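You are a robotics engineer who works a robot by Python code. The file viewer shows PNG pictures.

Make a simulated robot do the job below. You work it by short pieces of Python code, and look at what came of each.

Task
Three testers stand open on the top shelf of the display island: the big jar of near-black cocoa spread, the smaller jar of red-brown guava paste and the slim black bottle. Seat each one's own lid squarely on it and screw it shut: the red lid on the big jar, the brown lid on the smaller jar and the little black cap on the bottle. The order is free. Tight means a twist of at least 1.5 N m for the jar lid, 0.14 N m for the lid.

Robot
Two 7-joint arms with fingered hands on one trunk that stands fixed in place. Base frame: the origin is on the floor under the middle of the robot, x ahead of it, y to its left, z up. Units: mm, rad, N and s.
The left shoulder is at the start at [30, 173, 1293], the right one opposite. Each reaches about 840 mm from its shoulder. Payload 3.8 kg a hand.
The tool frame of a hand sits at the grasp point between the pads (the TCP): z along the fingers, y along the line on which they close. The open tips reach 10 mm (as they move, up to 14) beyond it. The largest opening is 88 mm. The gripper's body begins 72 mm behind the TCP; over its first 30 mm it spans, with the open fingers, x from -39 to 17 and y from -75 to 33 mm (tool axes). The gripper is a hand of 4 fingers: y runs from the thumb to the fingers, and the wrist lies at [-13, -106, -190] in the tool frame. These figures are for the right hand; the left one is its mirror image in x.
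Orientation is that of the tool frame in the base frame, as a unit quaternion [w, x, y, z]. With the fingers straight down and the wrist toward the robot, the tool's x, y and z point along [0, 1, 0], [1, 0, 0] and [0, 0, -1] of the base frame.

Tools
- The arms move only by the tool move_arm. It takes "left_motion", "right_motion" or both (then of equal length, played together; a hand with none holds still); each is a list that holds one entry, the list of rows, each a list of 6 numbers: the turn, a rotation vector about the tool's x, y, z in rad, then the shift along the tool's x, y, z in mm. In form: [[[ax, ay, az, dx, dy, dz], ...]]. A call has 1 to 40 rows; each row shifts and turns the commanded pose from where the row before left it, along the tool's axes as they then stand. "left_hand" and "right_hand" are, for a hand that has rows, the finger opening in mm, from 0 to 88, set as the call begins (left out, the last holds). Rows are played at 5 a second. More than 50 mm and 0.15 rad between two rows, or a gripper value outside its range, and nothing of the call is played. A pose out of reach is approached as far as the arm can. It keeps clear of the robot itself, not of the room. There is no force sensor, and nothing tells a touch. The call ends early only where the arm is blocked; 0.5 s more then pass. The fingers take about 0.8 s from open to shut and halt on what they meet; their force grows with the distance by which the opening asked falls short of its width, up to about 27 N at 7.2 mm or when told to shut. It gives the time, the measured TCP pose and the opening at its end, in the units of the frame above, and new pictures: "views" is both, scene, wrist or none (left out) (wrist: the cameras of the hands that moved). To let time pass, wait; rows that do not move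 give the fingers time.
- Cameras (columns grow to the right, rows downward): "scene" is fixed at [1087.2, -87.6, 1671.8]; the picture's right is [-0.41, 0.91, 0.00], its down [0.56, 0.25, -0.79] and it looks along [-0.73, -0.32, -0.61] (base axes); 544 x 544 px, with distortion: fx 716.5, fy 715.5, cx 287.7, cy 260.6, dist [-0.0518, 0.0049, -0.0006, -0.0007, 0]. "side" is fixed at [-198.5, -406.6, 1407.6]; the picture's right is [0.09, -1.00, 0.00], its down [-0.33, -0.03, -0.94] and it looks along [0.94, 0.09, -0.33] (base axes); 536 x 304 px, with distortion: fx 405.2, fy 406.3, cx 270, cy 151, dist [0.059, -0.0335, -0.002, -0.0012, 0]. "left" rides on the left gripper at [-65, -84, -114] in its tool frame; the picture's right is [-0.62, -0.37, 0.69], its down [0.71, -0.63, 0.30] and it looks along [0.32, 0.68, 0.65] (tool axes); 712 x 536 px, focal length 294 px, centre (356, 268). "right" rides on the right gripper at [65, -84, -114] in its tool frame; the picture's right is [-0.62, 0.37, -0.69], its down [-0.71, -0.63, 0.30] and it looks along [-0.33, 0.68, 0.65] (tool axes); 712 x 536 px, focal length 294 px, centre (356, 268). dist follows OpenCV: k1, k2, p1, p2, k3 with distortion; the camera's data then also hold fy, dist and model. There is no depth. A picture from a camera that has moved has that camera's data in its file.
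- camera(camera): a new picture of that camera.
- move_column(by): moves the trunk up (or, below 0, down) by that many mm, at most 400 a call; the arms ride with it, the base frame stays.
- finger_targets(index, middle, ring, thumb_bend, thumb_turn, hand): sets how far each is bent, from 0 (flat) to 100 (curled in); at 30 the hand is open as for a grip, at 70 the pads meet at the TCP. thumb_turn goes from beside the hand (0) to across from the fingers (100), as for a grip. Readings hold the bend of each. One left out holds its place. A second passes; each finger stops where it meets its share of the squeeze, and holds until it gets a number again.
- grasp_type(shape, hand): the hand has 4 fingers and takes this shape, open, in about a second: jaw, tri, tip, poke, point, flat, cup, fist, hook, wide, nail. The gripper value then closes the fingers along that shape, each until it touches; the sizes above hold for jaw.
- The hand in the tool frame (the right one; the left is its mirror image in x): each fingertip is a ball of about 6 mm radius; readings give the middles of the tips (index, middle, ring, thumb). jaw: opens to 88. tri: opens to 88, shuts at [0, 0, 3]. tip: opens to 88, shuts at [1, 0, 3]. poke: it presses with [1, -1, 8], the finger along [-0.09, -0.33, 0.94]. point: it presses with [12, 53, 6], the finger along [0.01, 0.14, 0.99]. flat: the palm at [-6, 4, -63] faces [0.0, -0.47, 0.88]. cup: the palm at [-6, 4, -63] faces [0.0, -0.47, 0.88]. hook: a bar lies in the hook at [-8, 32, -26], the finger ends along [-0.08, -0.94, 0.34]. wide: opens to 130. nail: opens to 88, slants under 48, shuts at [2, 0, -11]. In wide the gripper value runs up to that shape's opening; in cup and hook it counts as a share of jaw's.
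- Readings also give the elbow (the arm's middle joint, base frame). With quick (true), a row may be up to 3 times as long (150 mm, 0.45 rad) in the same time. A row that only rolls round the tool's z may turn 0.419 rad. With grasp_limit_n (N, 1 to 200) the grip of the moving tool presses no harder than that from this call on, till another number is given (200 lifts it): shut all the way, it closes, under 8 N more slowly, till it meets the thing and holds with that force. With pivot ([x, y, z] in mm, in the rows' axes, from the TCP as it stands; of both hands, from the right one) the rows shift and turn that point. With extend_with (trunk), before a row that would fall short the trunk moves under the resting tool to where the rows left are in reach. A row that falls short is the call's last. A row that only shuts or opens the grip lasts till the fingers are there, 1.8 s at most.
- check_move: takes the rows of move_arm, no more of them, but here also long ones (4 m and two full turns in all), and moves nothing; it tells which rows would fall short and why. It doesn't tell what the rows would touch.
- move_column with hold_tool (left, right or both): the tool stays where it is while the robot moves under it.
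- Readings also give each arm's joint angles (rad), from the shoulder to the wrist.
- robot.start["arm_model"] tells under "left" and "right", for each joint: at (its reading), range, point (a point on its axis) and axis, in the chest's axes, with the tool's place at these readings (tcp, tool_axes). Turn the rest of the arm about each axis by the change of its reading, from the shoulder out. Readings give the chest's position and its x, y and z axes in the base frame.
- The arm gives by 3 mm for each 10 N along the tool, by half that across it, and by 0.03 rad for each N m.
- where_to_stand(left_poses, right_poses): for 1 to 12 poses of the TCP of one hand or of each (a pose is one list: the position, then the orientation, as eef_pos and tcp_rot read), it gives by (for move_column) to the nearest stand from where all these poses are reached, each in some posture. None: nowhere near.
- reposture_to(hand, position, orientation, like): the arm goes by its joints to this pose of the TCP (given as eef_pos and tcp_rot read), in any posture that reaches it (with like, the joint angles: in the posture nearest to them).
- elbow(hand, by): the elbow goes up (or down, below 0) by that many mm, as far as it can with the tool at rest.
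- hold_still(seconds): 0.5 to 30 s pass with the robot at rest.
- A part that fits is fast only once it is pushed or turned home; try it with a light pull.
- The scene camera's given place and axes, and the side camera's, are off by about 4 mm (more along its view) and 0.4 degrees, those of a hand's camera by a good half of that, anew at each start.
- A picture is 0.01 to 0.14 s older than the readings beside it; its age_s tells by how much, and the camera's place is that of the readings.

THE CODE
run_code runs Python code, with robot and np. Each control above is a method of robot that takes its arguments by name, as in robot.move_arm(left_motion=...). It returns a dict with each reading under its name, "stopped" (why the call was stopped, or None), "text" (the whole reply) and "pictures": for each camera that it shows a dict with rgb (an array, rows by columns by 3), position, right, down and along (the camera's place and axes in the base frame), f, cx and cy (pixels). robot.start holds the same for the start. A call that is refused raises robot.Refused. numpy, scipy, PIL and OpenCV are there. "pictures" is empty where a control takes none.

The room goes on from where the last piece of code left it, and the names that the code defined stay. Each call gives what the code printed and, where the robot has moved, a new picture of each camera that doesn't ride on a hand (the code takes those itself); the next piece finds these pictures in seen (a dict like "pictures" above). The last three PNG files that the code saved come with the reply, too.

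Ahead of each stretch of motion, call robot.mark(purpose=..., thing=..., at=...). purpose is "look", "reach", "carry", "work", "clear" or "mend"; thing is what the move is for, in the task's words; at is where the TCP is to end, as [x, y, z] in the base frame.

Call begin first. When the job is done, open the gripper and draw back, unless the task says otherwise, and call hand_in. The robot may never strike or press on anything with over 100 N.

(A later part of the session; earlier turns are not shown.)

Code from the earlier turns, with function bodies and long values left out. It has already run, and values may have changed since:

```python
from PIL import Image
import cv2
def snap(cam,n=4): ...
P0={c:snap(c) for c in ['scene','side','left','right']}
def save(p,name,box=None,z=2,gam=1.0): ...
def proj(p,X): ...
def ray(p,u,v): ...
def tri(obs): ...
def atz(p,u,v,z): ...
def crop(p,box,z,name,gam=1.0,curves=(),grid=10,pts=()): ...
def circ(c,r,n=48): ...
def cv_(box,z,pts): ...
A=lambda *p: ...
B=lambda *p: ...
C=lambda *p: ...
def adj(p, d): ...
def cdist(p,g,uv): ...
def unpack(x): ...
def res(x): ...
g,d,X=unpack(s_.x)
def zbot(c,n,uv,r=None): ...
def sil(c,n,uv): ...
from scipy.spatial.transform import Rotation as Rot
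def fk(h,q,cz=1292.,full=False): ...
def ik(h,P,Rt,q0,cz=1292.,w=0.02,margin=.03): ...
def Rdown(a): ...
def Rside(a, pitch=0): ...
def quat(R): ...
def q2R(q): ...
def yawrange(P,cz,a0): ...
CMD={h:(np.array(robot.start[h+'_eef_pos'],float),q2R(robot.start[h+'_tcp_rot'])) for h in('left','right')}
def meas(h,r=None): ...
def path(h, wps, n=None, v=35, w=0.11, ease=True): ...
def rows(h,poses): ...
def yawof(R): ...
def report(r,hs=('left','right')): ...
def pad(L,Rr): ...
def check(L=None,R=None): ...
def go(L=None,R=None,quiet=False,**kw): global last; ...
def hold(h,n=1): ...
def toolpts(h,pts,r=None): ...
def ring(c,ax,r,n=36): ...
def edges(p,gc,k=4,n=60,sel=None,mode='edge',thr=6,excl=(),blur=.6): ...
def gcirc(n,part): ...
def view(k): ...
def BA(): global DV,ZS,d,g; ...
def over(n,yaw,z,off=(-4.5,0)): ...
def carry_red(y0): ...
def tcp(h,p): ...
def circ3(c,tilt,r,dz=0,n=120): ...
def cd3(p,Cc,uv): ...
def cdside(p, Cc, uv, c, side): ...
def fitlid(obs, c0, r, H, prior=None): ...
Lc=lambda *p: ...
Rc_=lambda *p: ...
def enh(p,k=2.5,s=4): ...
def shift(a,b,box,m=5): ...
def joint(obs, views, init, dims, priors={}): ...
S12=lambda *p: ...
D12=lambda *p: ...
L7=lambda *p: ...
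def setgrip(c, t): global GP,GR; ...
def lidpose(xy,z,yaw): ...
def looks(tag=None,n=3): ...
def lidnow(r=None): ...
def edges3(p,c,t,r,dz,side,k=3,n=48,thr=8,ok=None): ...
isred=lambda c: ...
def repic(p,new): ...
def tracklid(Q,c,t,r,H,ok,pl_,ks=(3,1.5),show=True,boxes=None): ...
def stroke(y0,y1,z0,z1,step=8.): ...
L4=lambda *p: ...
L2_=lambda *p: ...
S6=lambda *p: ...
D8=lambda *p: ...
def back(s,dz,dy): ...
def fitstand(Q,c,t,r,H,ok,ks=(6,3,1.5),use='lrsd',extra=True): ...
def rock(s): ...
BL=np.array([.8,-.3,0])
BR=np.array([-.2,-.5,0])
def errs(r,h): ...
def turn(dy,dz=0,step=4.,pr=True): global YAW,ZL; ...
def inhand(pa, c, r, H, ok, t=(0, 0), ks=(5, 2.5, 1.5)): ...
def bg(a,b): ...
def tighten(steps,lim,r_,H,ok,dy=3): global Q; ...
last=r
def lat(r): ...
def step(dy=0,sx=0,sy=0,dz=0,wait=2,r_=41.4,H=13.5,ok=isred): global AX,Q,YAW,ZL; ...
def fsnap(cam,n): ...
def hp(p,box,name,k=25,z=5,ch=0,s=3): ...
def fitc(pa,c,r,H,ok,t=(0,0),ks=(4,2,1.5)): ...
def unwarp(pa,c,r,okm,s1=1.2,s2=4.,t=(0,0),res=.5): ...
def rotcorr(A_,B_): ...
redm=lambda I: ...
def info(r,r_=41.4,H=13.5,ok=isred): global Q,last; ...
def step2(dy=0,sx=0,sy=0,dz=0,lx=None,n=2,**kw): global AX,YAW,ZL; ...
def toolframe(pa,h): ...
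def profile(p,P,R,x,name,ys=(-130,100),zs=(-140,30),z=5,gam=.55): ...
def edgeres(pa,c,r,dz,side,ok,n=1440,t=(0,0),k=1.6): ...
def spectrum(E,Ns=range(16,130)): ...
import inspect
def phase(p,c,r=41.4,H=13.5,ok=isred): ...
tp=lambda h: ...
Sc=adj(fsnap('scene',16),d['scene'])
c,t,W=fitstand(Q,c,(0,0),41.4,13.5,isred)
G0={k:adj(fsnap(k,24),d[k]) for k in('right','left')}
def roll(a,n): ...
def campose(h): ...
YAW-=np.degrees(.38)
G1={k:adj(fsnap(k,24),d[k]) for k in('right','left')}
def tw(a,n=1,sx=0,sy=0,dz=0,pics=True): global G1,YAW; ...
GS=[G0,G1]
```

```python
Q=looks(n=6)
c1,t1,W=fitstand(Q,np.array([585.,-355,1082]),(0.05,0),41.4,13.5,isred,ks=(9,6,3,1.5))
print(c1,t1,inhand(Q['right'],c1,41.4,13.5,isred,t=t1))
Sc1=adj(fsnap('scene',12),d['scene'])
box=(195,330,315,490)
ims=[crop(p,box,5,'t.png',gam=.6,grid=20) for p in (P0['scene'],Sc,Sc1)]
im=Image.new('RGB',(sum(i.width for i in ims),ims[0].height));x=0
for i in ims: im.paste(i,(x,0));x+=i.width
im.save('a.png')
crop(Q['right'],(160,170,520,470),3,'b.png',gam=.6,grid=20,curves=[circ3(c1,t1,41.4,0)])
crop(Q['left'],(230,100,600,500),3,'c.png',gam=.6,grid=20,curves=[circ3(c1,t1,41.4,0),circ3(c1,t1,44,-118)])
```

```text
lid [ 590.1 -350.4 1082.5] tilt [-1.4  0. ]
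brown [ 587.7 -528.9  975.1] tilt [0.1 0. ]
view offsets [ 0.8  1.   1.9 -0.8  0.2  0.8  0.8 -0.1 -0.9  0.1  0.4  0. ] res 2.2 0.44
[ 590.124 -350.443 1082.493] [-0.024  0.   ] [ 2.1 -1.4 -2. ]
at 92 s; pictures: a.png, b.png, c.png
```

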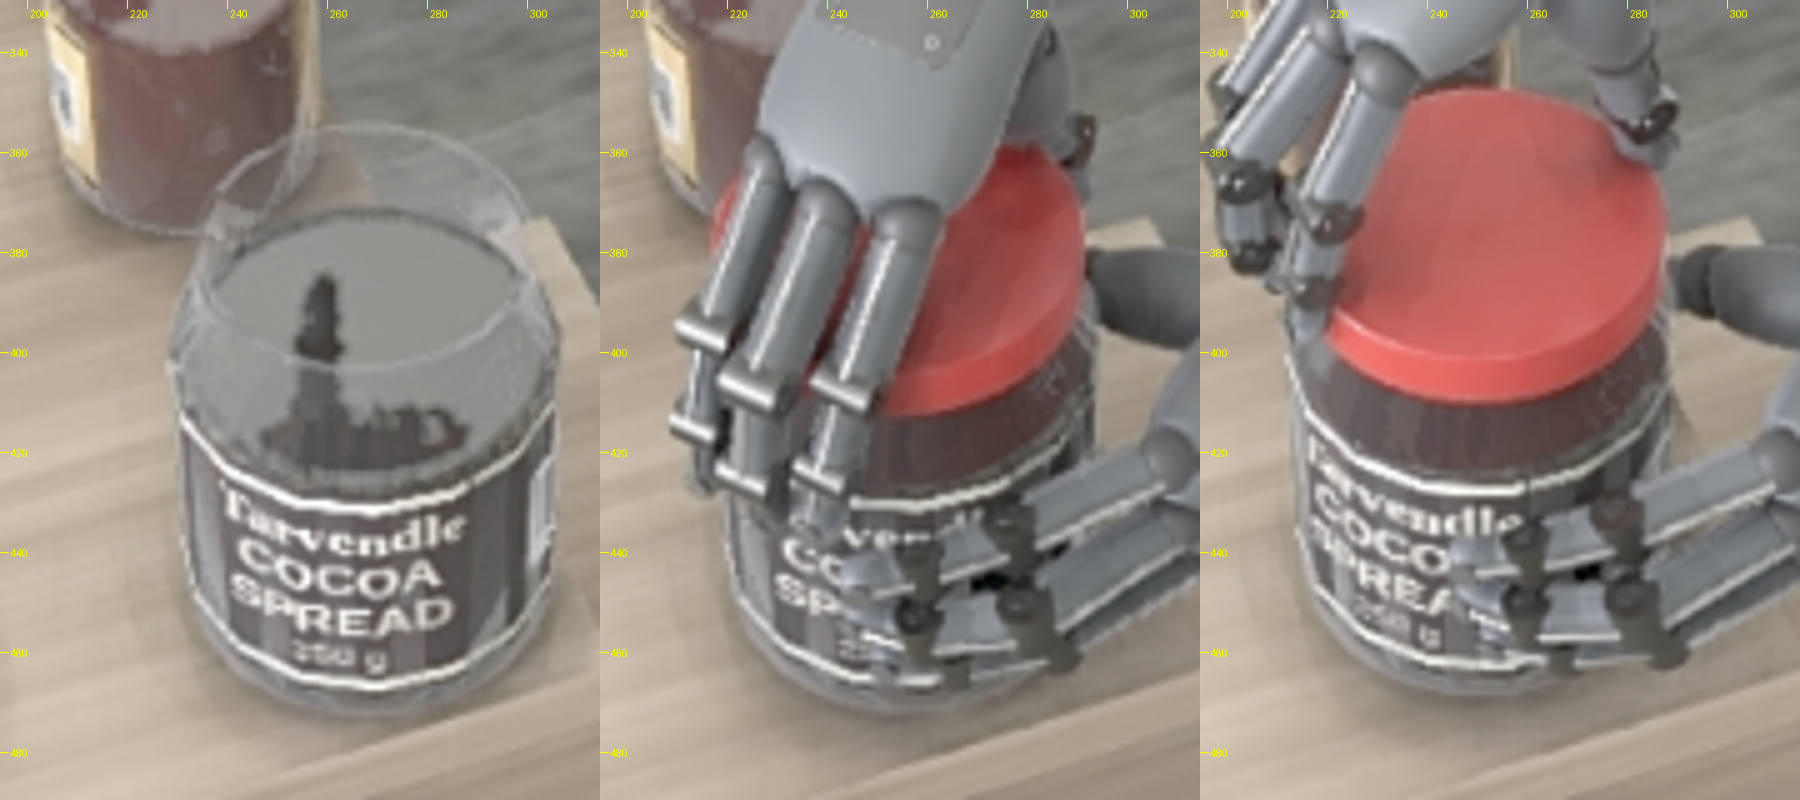

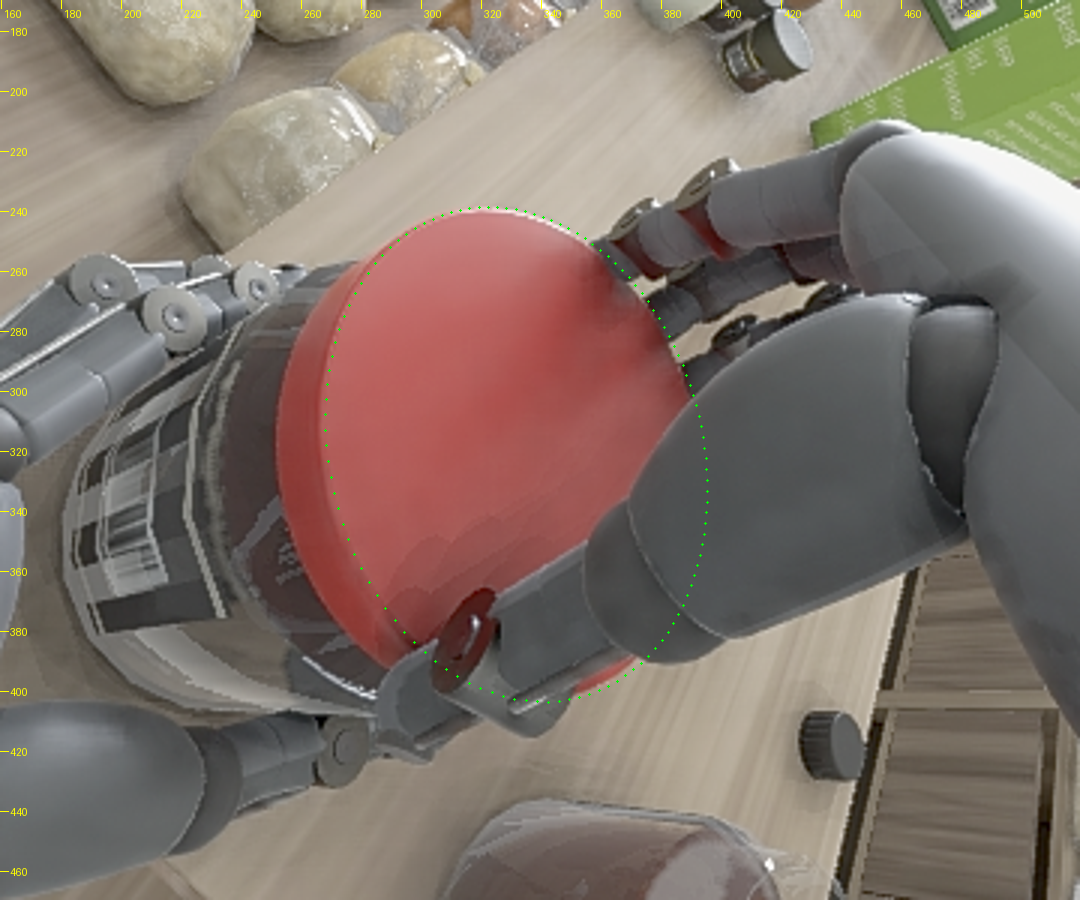

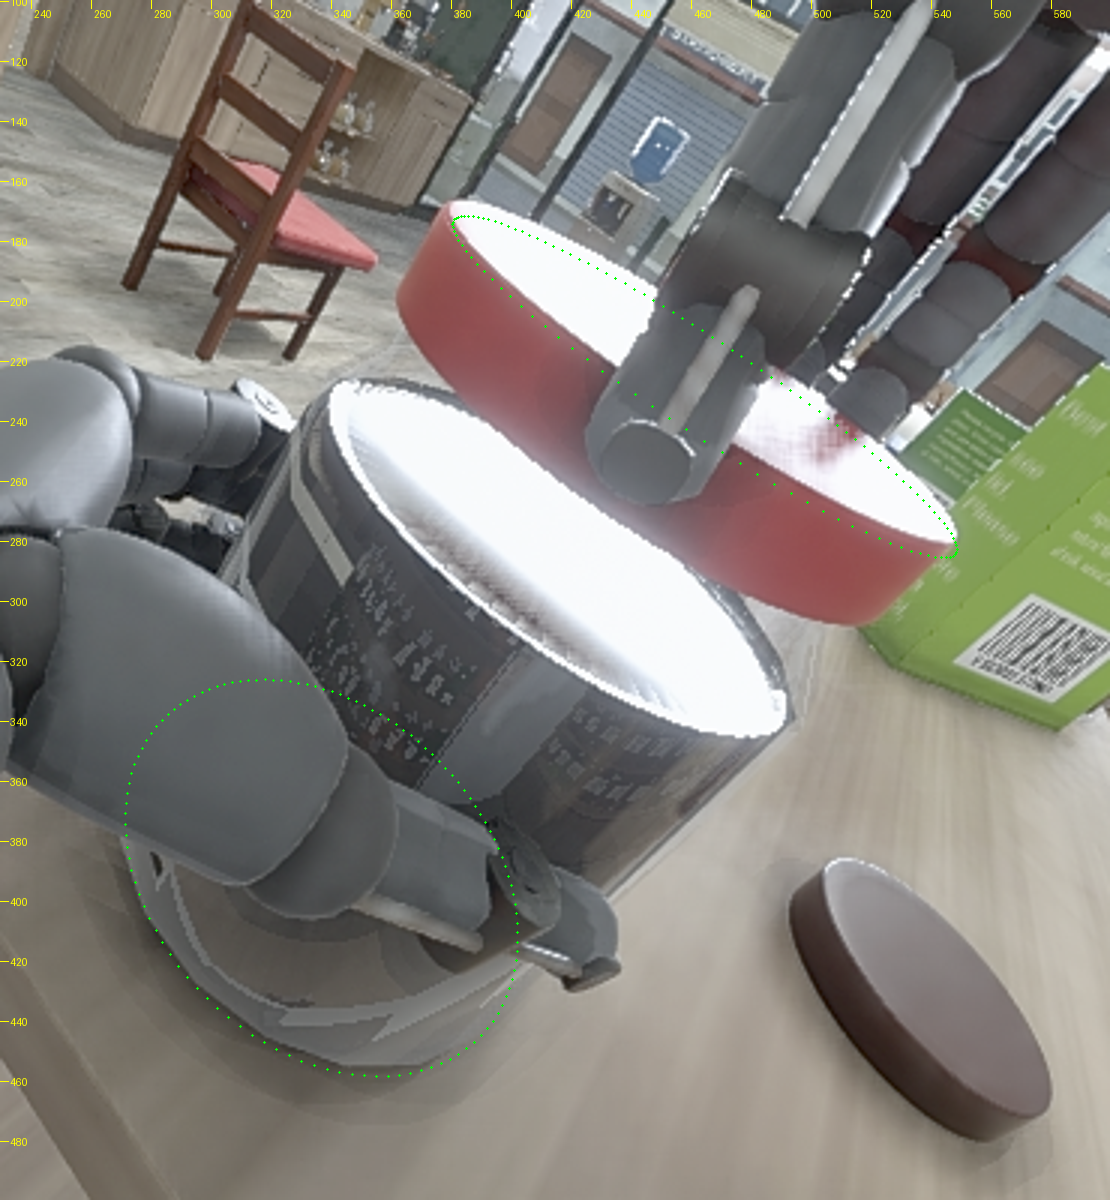

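```python
def unwrap(p,c,R,z0,z1,a0=-50,a1=100,t=(0,0),ztop=None):
    A=np.radians(np.arange(a0,a1,.25));Z=np.arange(z1,z0,-.25)
    Rl=Rot.from_rotvec([t[0],t[1],0]).as_matrix()
    X=np.stack(np.broadcast_arrays(R*np.cos(A)[None],R*np.sin(A)[None],(Z-c[2])[:,None]),-1)@Rl.T+np.array(c[:3])
    uv=proj(p,X.reshape(-1,3)).reshape(len(Z),len(A),2).astype(np.float32)
    return cv2.remap(p['rgb'],uv[...,0],uv[...,1],cv2.INTER_CUBIC)
P0s=P0['scene'];print(P0s['position'],Sc1['position'])
P0a=dict(Sc1);P0a['rgb']=P0s['rgb'];P0a.pop('f32',None)
U0=unwrap(P0a,[586,-331.7,1081.5],45,965,1050);U1=unwrap(Sc1,c1,45,965,1050,t=t1)
Image.fromarray(np.vstack([U0,U1])).resize((1200,1360)).save('a.png')
def labturn(U0,U1,box=(150,60,270,230)):
    x0,y0,x1,y1=box;T=cv2.cvtColor(U0,cv2.COLOR_RGB2GRAY)[y0:y1,x0:x1];I=cv2.cvtColor(U1,cv2.COLOR_RGB2GRAY)
    _,v,_,l=cv2.minMaxLoc(cv2.matchTemplate(I,T,cv2.TM_CCOEFF_NORMED));return (l[0]-x0)/4,(l[1]-y0)/4,round(v,2)
print(labturn(U0,U1))
```

```text
[1087.2  -87.6 1671.8] [1088.817  -87.43  1670.811]
(-16.75, -1.75, 0.92)
at 92 s; pictures: a.png
```

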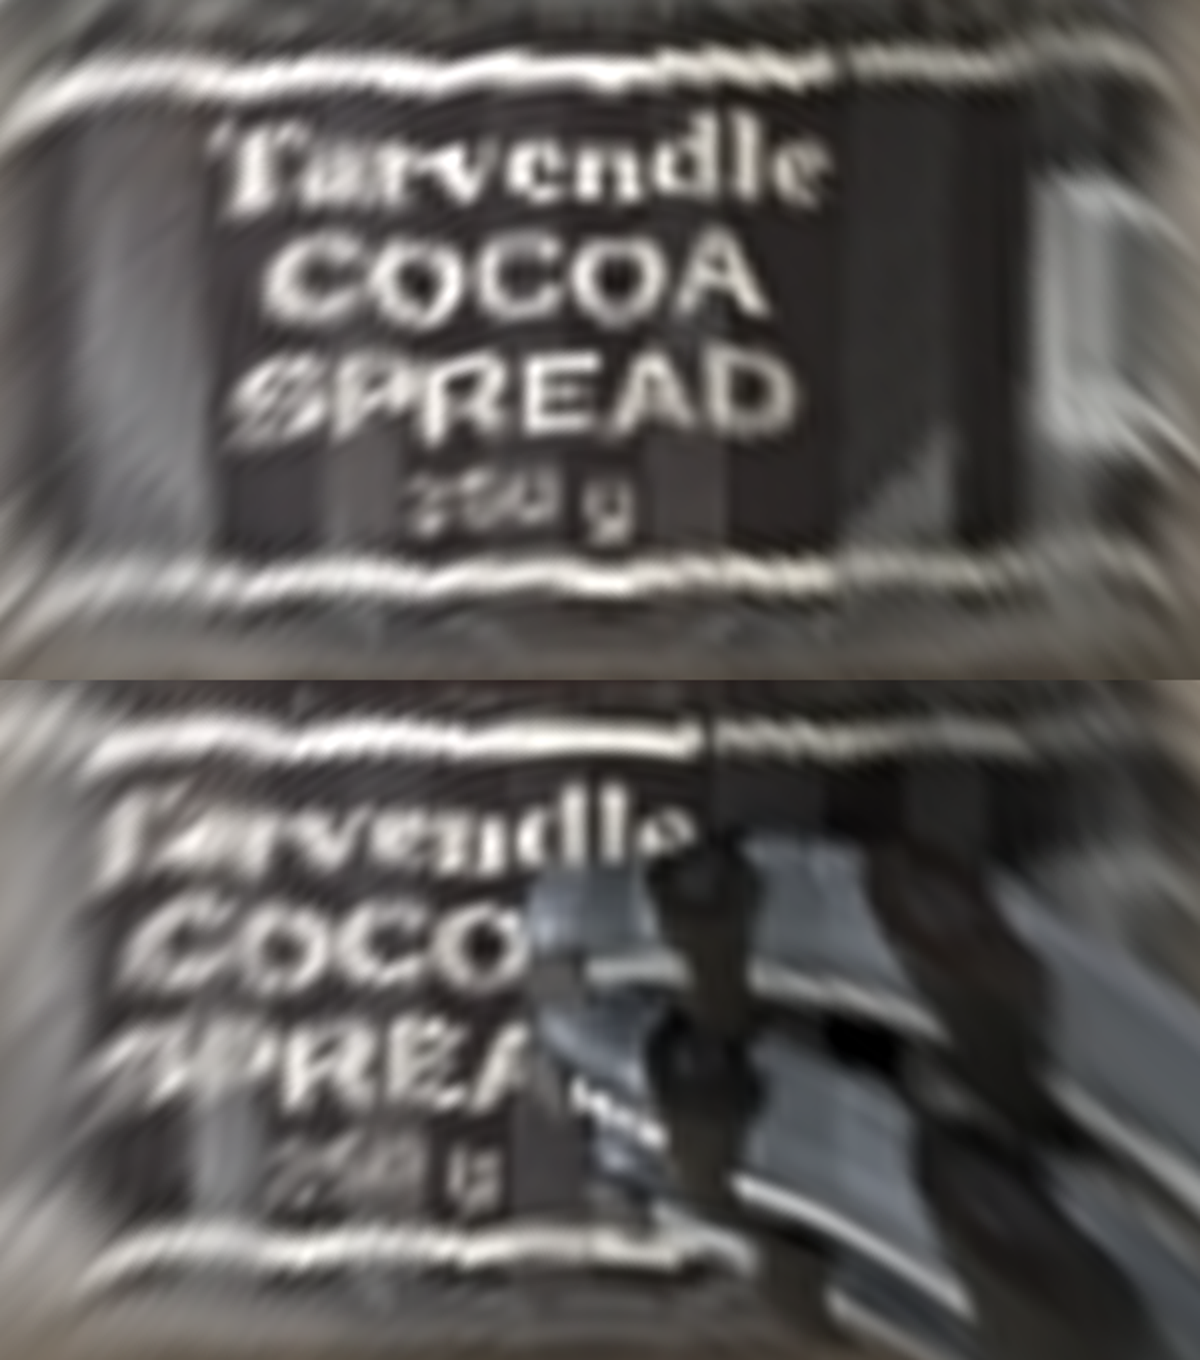

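```python
def handpts(h,w):
    s=1 if h=='right' else -1;p=[]
    for x in(5,-9,-23):
        ch=np.array([[x,w/2+6,2,7],[x,w/2+6,-12,8],[x,w*.4+8,-30,8],[x,20,-68,11]],float)
        p+=[ch[i]+(ch[i+1]-ch[i])*u for i in range(3) for u in(0,.33,.67)]+[ch[-1]]
    ch=np.array([[0,-w/2-6,1,7],[0,-w/2-6,-15,9],[0,-w*.3-16,-42,11],[0,-38,-65,17],[0,-40,-95,20]],float)
    p+=[ch[i]+(ch[i+1]-ch[i])*u for i in range(4) for u in(0,.33,.67)]
    p+=[[-10,0,-88,26],[-10,-40,-115,30],[-13,-75,-150,45],[-13,-106,-190,50],[65,-84,-114,22]]
    p=np.array(p,float);p[:,0]*=s;return p
OB={'cocoa':[(590,-350,45,961,1082)],'guava':[(472,-439.6,36,961,1056)],'bottle':[(415.8,-493.3,19.5,961,1065),(415.8,-493.3,13,1065,1112)],'brown':[(587.6,-528.8,33.6,961,975)],'cap':[(499.4,-603.3,12.6,961,977)]}
def clear(h,poses,w,skip=(),pr=True):
    hp=handpts(h,w);out={}
    for i,(P,R) in enumerate(poses):
        X=P+hp[:,:3]@R.T
        for k,cs in OB.items():
            if k in skip:continue
            for x,y,r,z0,z1 in cs:
                a=np.hypot(X[:,0]-x,X[:,1]-y)-r;b=np.maximum(X[:,2]-z1,z0-X[:,2])
                dd=np.where((a>0)&(b>0),np.hypot(a,b),np.maximum(a,b))-hp[:,3];j=dd.argmin()
                if k not in out or dd[j]<out[k][0]:out[k]=(round(float(dd[j]),1),i,int(j))
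        ins=((X[:,0]-586.6)*.706-(X[:,1]+268)*.708)>-hp[:,3]
        if ins.any():
            dd=(X[ins,2]-961.4-hp[ins,3]).min()
            if 'shelf' not in out or dd<out['shelf'][0]:out['shelf']=(round(float(dd),1),i)
    if pr:print(h,{k:v for k,v in out.items() if v[0]<45})
    return out
PL,RL_=CMD['left'];GU=np.array([472,-439.6]);HG=-78
Rg=Rside(HG,10);zg=Rg[:,2]
Pg=np.r_[GU,1005.]+8*zg-np.r_[BL,0]
Lp=path('left',[(PL-35*RL_[:,2],RL_),([553,-275,1022],RL_),([500,-275,1022],Rside(-73,10)),([455,-325,1020],Rg),(Pg-70*zg,Rg)],v=28)
for i in range(0,len(Lp)):clear('left',Lp[i:i+1],100)
Lq=[(Pg-s*zg,Rg) for s in np.linspace(70,0,8)];clear('left',Lq,84);clear('left',Lq[-1:],72)
print(len(Lp));check(L=Lp+Lq[1:])
```

```text
Traceback (most recent call last):
  File "code72", line 29, in <module>
    Pg=np.r_[GU,1005.]+8*zg-np.r_[BL,0]
       ~~~~~~~~~~~~~~~~~~~~^~~~~~~~~~~~
ValueError: operands could not be broadcast together with shapes (3,) (4,)
at 92 s; pictures: none, as the robot has not moved
```

```python
print(BL,BR)
Pg=np.r_[GU,1005.]+8*zg-BL
Lp=path('left',[(PL-35*RL_[:,2],RL_),([553,-275,1022],RL_),([500,-275,1022],Rside(-73,10)),([455,-325,1020],Rg),(Pg-70*zg,Rg)],v=28)
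for i in range(0,len(Lp)):clear('left',Lp[i:i+1],100)
Lq=[(Pg-s*zg,Rg) for s in np.linspace(70,0,8)];clear('left',Lq,84);clear('left',Lq[-1:],72)
print(len(Lp));check(L=Lp+Lq[1:])
```

```text
[ 0.8 -0.3  0. ] [-0.2 -0.5  0. ]
left {'cocoa': (4.4, 0, 30), 'shelf': (24.0, 0)}
left {'cocoa': (12.2, 0, 0), 'shelf': (27.5, 0)}
left {'cocoa': (31.2, 0, 0), 'shelf': (29.8, 0)}
left {'cocoa': (40.2, 0, 0), 'shelf': (30.6, 0)}
left {'cocoa': (39.0, 0, 0)}
left {'cocoa': (44.5, 0, 0)}
left {'cocoa': (41.9, 0, 0)}
left {'cocoa': (36.4, 0, 0)}
left {'cocoa': (28.6, 0, 0)}
left {'cocoa': (26.3, 0, 0), 'shelf': (25.4, 0)}
left {'cocoa': (26.2, 0, 2), 'guava': (37.6, 0, 0), 'shelf': (24.4, 0)}
left {'cocoa': (33.8, 1, 3), 'guava': (1.7, 7, 5), 'bottle': (10.3, 7, 30), 'shelf': (12.2, 7)}
left {'guava': (-3.3, 0, 4), 'bottle': (13.5, 0, 30), 'shelf': (12.2, 0)}
11
every row is in reach
left fingertips at the last pose, as now bent (base frame): [[519.0, -441.0, 1009.0], [518.0, -440.0, 995.0], [518.0, -435.0, 981.0], [428.0, -458.0, 1003.0]]
at 92 s; pictures: scene, side
```

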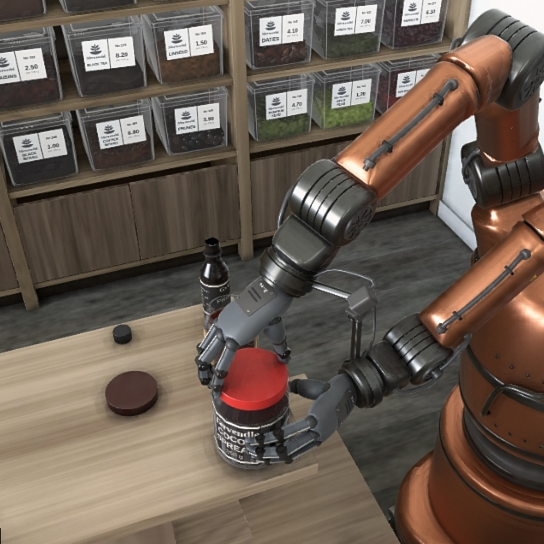

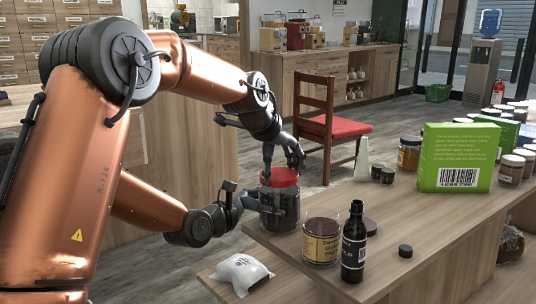

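```python
PR,RR=CMD['right'];Pm,Rm=meas('right')
y0=yawof(RR);print(y0,PR,Pm)
Rp=[(PR+[0,-1,2],Rdown(y0+2)),(PR+[0,-2,4],Rdown(y0+2.5)),(PR+[0,-2,14],Rdown(y0+3)),(PR+[0,-6,34],Rdown(y0+5))]
robot.mark(purpose='clear',thing='red lid',at=[float(x) for x in Rp[-1][0]])
r=go(R=Rp,right_hand=100)
report(r,['left'])
Q=looks(n=4)
c1,t1,W=fitstand(Q,c1,t1,41.4,13.5,isred,ks=(6,3,1.5))
print(c1,np.degrees(t1))
Sc1=adj(fsnap('scene',8),d['scene']);print(labturn(U0,unwrap(Sc1,c1,45,965,1050,t=t1)))
crop(Q['left'],(230,100,600,500),3,'c.png',gam=.6,grid=20,curves=[circ3(c1,t1,41.4,0),circ3(c1,t1,44,-118)])
```

```text
-40.40422912263882 [ 589.92  -348.634 1074.5  ] [ 588.8 -352.1 1079.9]
t 93.7 stopped None
right [ 591.1 -354.3 1108.6] err [1.2 0.3 0.1] [ 0.002  0.005 -0.001] yaw -35.5 w 99.3 tips [[5.5, 55.1, -0.9], [-9.3, 56.8, -0.7], [-24.1, 56.8, -3.0], [-0.7, -56.0, -2.5]]
t 93.7 stopped None
left [ 590.9 -348.8 1013.6] err [ 1.2 -0.   0.6] [ 0.001 -0.006  0.003] yaw 20.2 w 77.2 tips [[-5.2, 46.4, 3.3], [9.8, 45.2, 4.8], [23.2, 45.7, 1.0], [0.1, -47.4, 1.7]]
lid [ 594.4 -355.7 1081.6] tilt [-0.5  0. ]
brown [ 587.7 -528.9  975.2] tilt [0.1 0. ]
view offsets [ 0.1  1.2  1.3 -0.8  0.2  0.5  0.7 -0.4  9.   0.1 -0.3  0.1] res 9.0 0.48
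[ 594.416 -355.695 1081.614] [-0.52  0.02]
(-10.5, -1.0, 0.92)
at 94 s; pictures: scene, side, c.png
```

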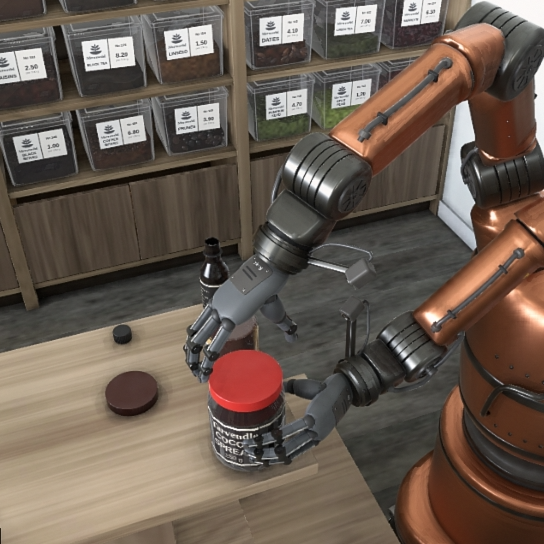

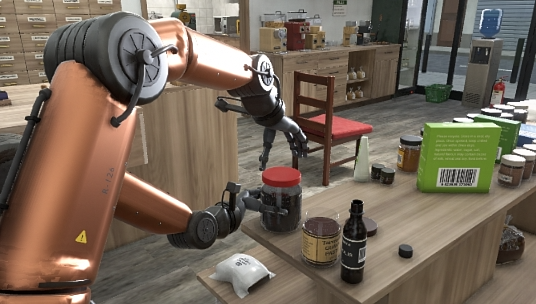

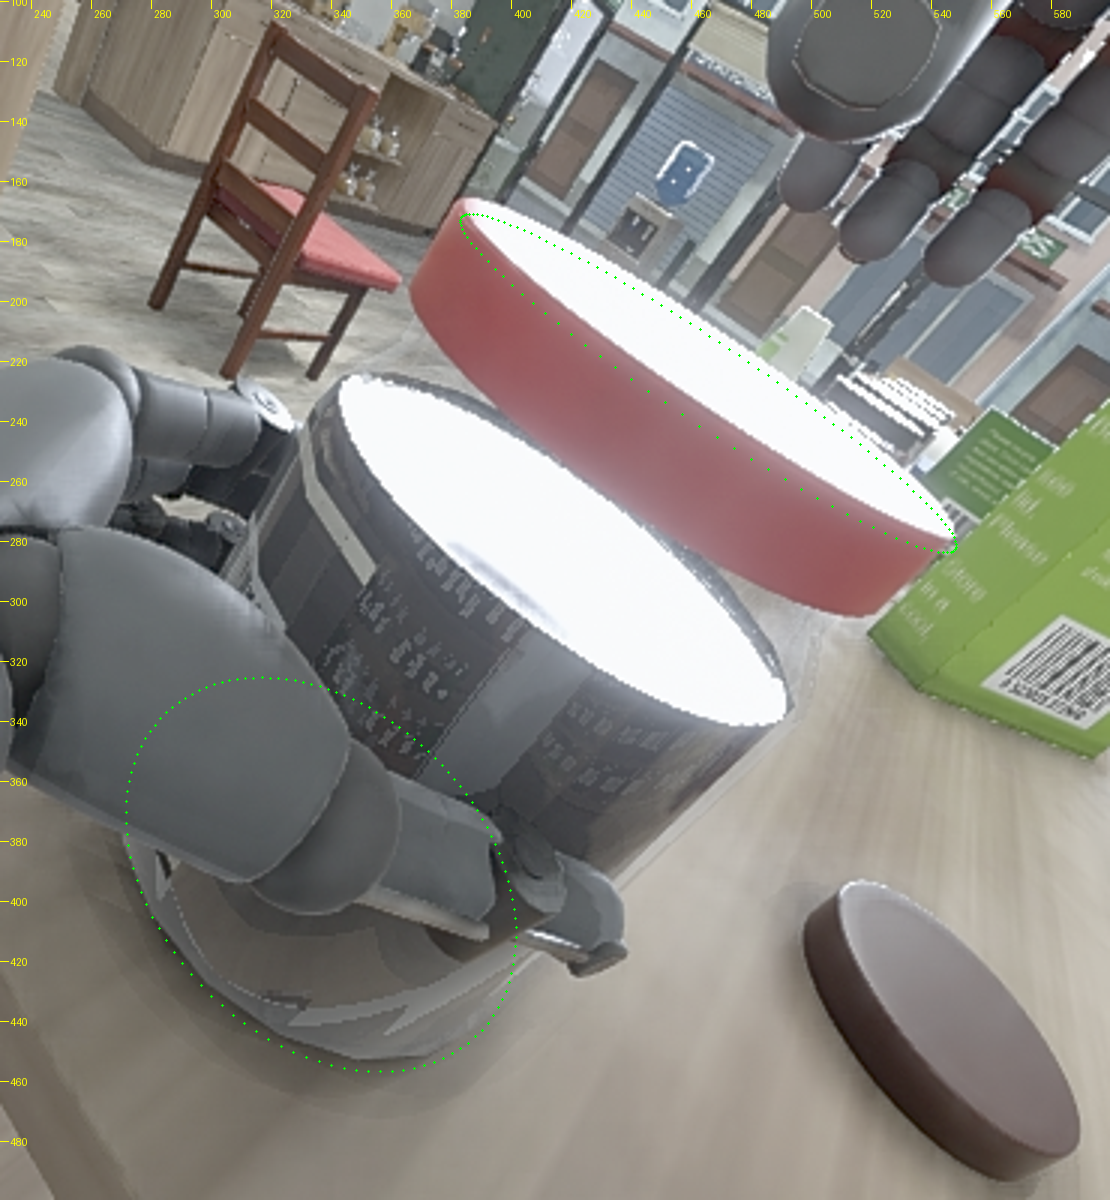

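```python
OB['cocoa']=[(594.4,-355.7,45,961,1082)];COC=c1.copy()
PL,RL_=CMD['left']
Lp=hold('left',1)+path('left',[(PL-32*RL_[:,2],RL_),([556,-291,1020],RL_),([505,-291,1020],Rside(-73,10)),([463,-332,1018],Rg),(Pg-50*zg,Rg)],v=27)
YB=-27;GP=np.array([0.,-.5,0]);GR=np.eye(3);BRN=np.array([587.6,-528.8])
Pb=lidpose(BRN-BR[:2],972.6,YB)
Rp=path('right',[([590,-430,1108],Rdown(-31)),([588,-512,1062],Rdown(-28)),(Pb[0]+[0,0,32],Pb[1])],n=len(Lp))
clear('left',Lp[2:],88);clear('right',Rp,84);clear('right',[Pb],84);check(Lp,Rp);print(len(Lp))
ok_=clear('left',Lp[2:],88,pr=False);ok2=clear('right',Rp,84,pr=False)
if min(v[0] for v in ok2.values())>10 and min(v[0] for v in ok_.values())>3:
    robot.mark(purpose='reach',thing='guava jar and brown lid',at=[float(x) for x in Rp[-1][0]])
    r=go(Lp,Rp,left_hand=88,right_hand=84)
    Q=looks(n=4)
    crop(Q['left'],(230,140,600,500),3,'a.png',gam=.7,grid=20,curves=[circ3([*GU,1053.5],(0,0),29.7,0),circ3([415.8,-493.3,1109.5],(0,0),9.7,0)])
    crop(Q['right'],(160,170,520,470),3,'b.png',gam=.7,grid=20,curves=[circ3([*BRN,974.9],(0,0),33.6,0)])
```

```text
left {'cocoa': (8.1, 0, 0), 'guava': (19.8, 9, 0), 'shelf': (20.9, 9)}
right {'cocoa': (17.9, 0, 0), 'guava': (44.2, 6, 30), 'brown': (24.5, 11, 0), 'shelf': (34.2, 11)}
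right {'cocoa': (25.7, 0, 46), 'guava': (24.7, 0, 46), 'bottle': (27.8, 0, 45), 'brown': (6.4, 0, 31), 'shelf': (2.2, 0)}
every row is in reach
left fingertips at the last pose, as now bent (base frame): [[510.0, -393.0, 1017.0], [509.0, -392.0, 1003.0], [508.0, -387.0, 990.0], [419.0, -411.0, 1013.0]]
right fingertips at the last pose, as now bent (base frame): [[640.0, -549.0, 1006.0], [634.0, -561.0, 1005.0], [628.0, -575.0, 1008.0], [538.0, -502.0, 1007.0]]
12
t 96.5 stopped None
left [ 465.1 -400.7 1010.1] err [ 2.5 -1.9 -2.2] [0.001 0.005 0.001] yaw 12.1 w 85.3 tips [[-5.5, 47.1, 2.8], [9.2, 49.8, 4.2], [23.5, 49.3, -0.2], [0.1, -50.3, 1.1]]
right [ 587.5 -526.  1005.9] err [-0.7  2.5  1.3] [ 0.002  0.004 -0.006] yaw -27.3 w 84.4 tips [[4.4, 47.6, 2.8], [-8.6, 47.3, 3.0], [-23.1, 47.9, 0.8], [-0.4, -49.3, 1.9]]
at 96 s; pictures: scene, side, a.png, b.png
```

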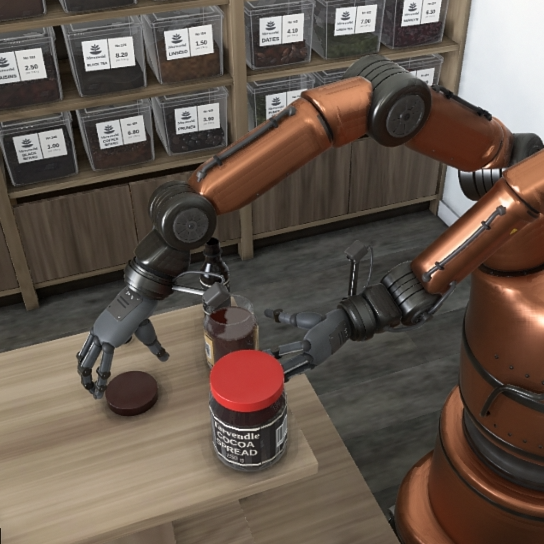

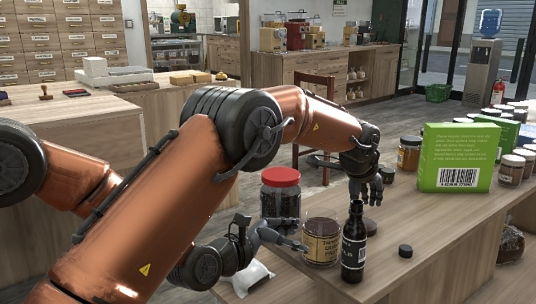

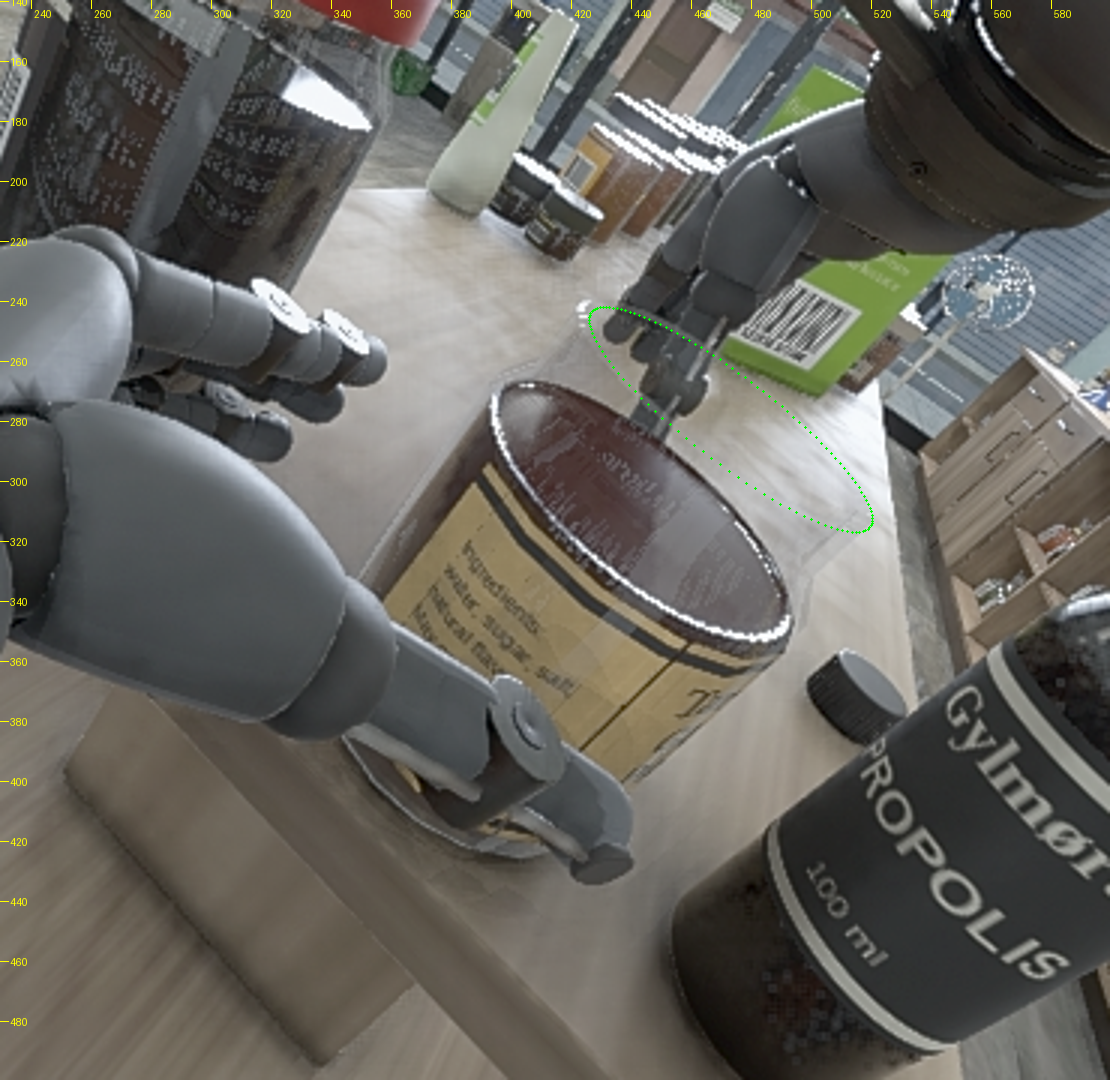

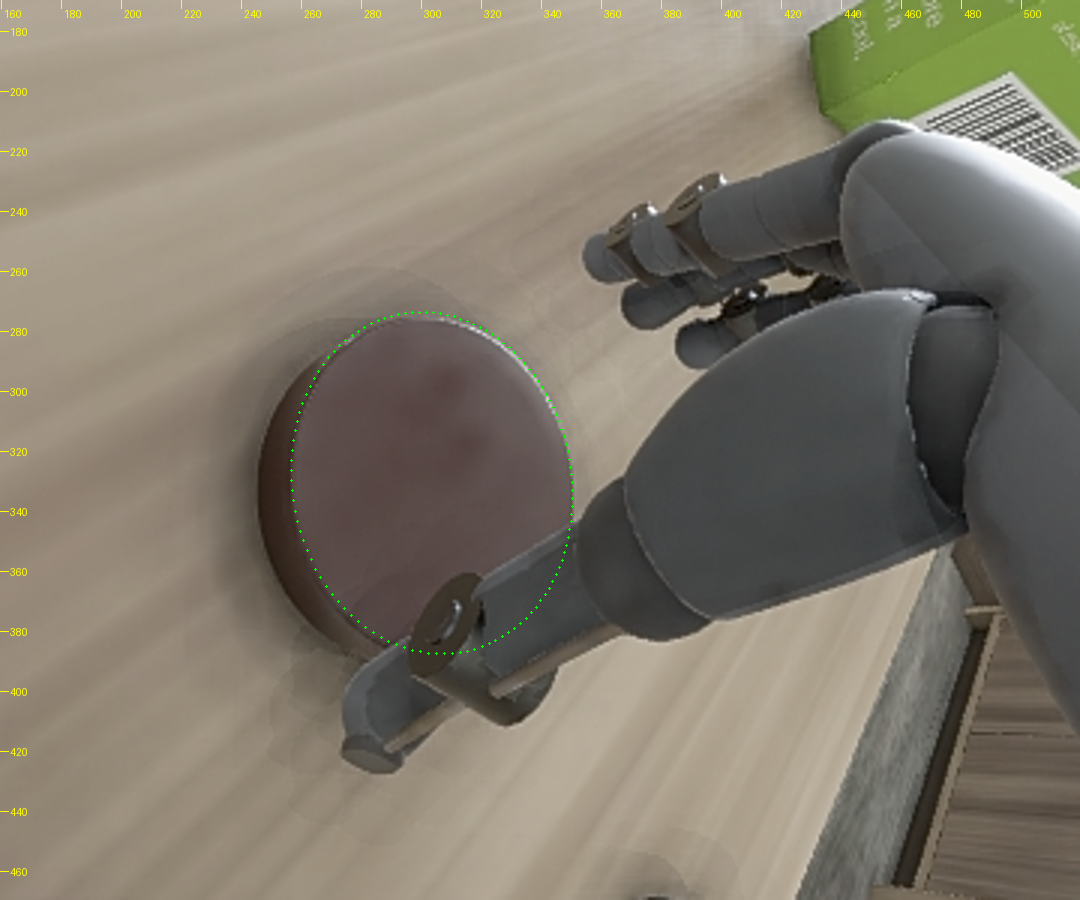

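```python
print(campose('left'),campose('right'))
robot.mark(purpose='reach',thing='guava jar and brown lid',at=[float(x) for x in Pb[0]])
r=go(path('left',[(Pg,Rg)],n=4),path('right',[Pb],n=4))
print(campose('left'),campose('right'))
Q=looks(n=4)
isbrown=lambda *a,**k:True
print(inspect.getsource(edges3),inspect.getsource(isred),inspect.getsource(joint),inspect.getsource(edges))
crop(Q['left'],(230,140,600,500),3,'a.png',gam=.7,grid=20,curves=[circ3([*GU,1053.5],(0,0),29.7,0),circ3([415.8,-493.3,1109.5],(0,0),9.7,0)])
crop(Q['right'],(200,190,480,450),4,'b.png',gam=.7,grid=20,curves=[circ3([*BRN,974.9],(0,0),33.6,0)])
```

```text
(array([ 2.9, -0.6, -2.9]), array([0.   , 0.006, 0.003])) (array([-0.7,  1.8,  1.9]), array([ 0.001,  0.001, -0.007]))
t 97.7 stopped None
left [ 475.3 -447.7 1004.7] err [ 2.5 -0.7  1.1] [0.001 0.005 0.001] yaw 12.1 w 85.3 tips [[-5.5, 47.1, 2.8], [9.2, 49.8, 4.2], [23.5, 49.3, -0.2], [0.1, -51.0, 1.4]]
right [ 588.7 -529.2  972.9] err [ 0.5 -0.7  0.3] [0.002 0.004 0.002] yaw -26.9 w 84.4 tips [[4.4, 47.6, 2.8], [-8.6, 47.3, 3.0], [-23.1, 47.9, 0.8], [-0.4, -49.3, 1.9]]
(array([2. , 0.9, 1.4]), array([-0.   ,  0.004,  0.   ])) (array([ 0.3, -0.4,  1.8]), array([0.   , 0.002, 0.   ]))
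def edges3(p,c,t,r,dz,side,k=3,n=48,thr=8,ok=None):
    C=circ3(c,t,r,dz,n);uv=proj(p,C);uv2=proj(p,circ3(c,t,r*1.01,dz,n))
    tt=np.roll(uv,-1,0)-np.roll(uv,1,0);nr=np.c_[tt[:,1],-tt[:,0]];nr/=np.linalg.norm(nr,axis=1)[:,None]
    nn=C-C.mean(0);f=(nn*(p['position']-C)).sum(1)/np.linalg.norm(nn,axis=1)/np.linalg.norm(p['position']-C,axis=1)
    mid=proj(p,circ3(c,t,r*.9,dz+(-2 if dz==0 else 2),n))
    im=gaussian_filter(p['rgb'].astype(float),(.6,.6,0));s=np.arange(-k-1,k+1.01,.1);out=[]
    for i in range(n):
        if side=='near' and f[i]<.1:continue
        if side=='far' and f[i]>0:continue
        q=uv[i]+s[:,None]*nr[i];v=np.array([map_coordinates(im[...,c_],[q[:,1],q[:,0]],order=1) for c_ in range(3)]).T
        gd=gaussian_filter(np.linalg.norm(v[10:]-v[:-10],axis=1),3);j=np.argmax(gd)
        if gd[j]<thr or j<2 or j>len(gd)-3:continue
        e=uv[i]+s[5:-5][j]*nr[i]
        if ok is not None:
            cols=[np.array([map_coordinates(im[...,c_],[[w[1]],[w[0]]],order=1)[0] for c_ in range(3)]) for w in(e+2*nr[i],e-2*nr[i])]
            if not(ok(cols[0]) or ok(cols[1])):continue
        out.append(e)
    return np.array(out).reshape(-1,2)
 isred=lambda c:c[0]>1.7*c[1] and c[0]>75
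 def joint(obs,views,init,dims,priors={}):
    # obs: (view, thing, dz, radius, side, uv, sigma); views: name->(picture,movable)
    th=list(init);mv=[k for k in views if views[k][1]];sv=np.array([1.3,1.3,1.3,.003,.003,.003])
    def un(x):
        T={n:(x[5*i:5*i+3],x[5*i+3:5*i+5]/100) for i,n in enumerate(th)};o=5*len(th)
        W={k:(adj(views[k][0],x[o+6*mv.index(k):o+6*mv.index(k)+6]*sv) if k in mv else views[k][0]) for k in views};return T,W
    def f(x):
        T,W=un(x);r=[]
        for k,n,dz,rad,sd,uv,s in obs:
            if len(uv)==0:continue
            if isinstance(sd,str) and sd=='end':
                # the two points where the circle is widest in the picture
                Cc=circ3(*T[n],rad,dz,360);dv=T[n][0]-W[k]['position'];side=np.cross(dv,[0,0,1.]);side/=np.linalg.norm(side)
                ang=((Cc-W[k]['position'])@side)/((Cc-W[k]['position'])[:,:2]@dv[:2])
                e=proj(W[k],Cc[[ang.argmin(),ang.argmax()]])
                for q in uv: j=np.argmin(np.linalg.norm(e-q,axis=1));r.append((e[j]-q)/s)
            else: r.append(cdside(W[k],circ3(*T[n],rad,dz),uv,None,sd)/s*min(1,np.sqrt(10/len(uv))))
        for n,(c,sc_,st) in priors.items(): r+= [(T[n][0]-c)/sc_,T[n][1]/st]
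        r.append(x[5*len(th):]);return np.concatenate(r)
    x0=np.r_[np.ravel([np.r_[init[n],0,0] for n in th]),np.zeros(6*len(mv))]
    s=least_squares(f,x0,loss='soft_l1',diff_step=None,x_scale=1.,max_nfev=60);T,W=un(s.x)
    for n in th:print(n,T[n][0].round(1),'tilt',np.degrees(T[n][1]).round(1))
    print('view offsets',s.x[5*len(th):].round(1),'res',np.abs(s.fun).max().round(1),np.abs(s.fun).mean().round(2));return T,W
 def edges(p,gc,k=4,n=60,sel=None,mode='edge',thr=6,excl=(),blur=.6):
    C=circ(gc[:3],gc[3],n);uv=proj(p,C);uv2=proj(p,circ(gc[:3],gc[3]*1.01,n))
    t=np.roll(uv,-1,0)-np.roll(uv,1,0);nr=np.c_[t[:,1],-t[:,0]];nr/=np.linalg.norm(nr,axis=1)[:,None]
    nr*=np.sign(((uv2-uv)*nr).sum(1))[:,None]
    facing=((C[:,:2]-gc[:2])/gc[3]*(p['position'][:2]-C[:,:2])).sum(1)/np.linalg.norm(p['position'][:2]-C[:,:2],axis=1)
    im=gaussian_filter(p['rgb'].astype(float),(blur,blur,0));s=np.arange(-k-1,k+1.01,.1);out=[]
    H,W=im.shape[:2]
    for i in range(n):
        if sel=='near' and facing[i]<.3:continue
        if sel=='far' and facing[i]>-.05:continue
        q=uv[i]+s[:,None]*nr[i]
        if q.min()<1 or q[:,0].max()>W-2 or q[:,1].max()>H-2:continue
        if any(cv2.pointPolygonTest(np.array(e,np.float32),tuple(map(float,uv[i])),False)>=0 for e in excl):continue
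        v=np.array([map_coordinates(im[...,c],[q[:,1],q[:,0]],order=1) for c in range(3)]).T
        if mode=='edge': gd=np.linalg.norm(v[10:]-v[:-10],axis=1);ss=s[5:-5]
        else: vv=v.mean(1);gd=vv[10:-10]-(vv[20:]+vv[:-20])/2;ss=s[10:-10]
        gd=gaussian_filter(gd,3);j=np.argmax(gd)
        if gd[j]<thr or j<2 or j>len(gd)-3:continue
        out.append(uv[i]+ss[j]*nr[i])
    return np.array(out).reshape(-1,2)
at 98 s; pictures: scene, side, a.png, b.png
```

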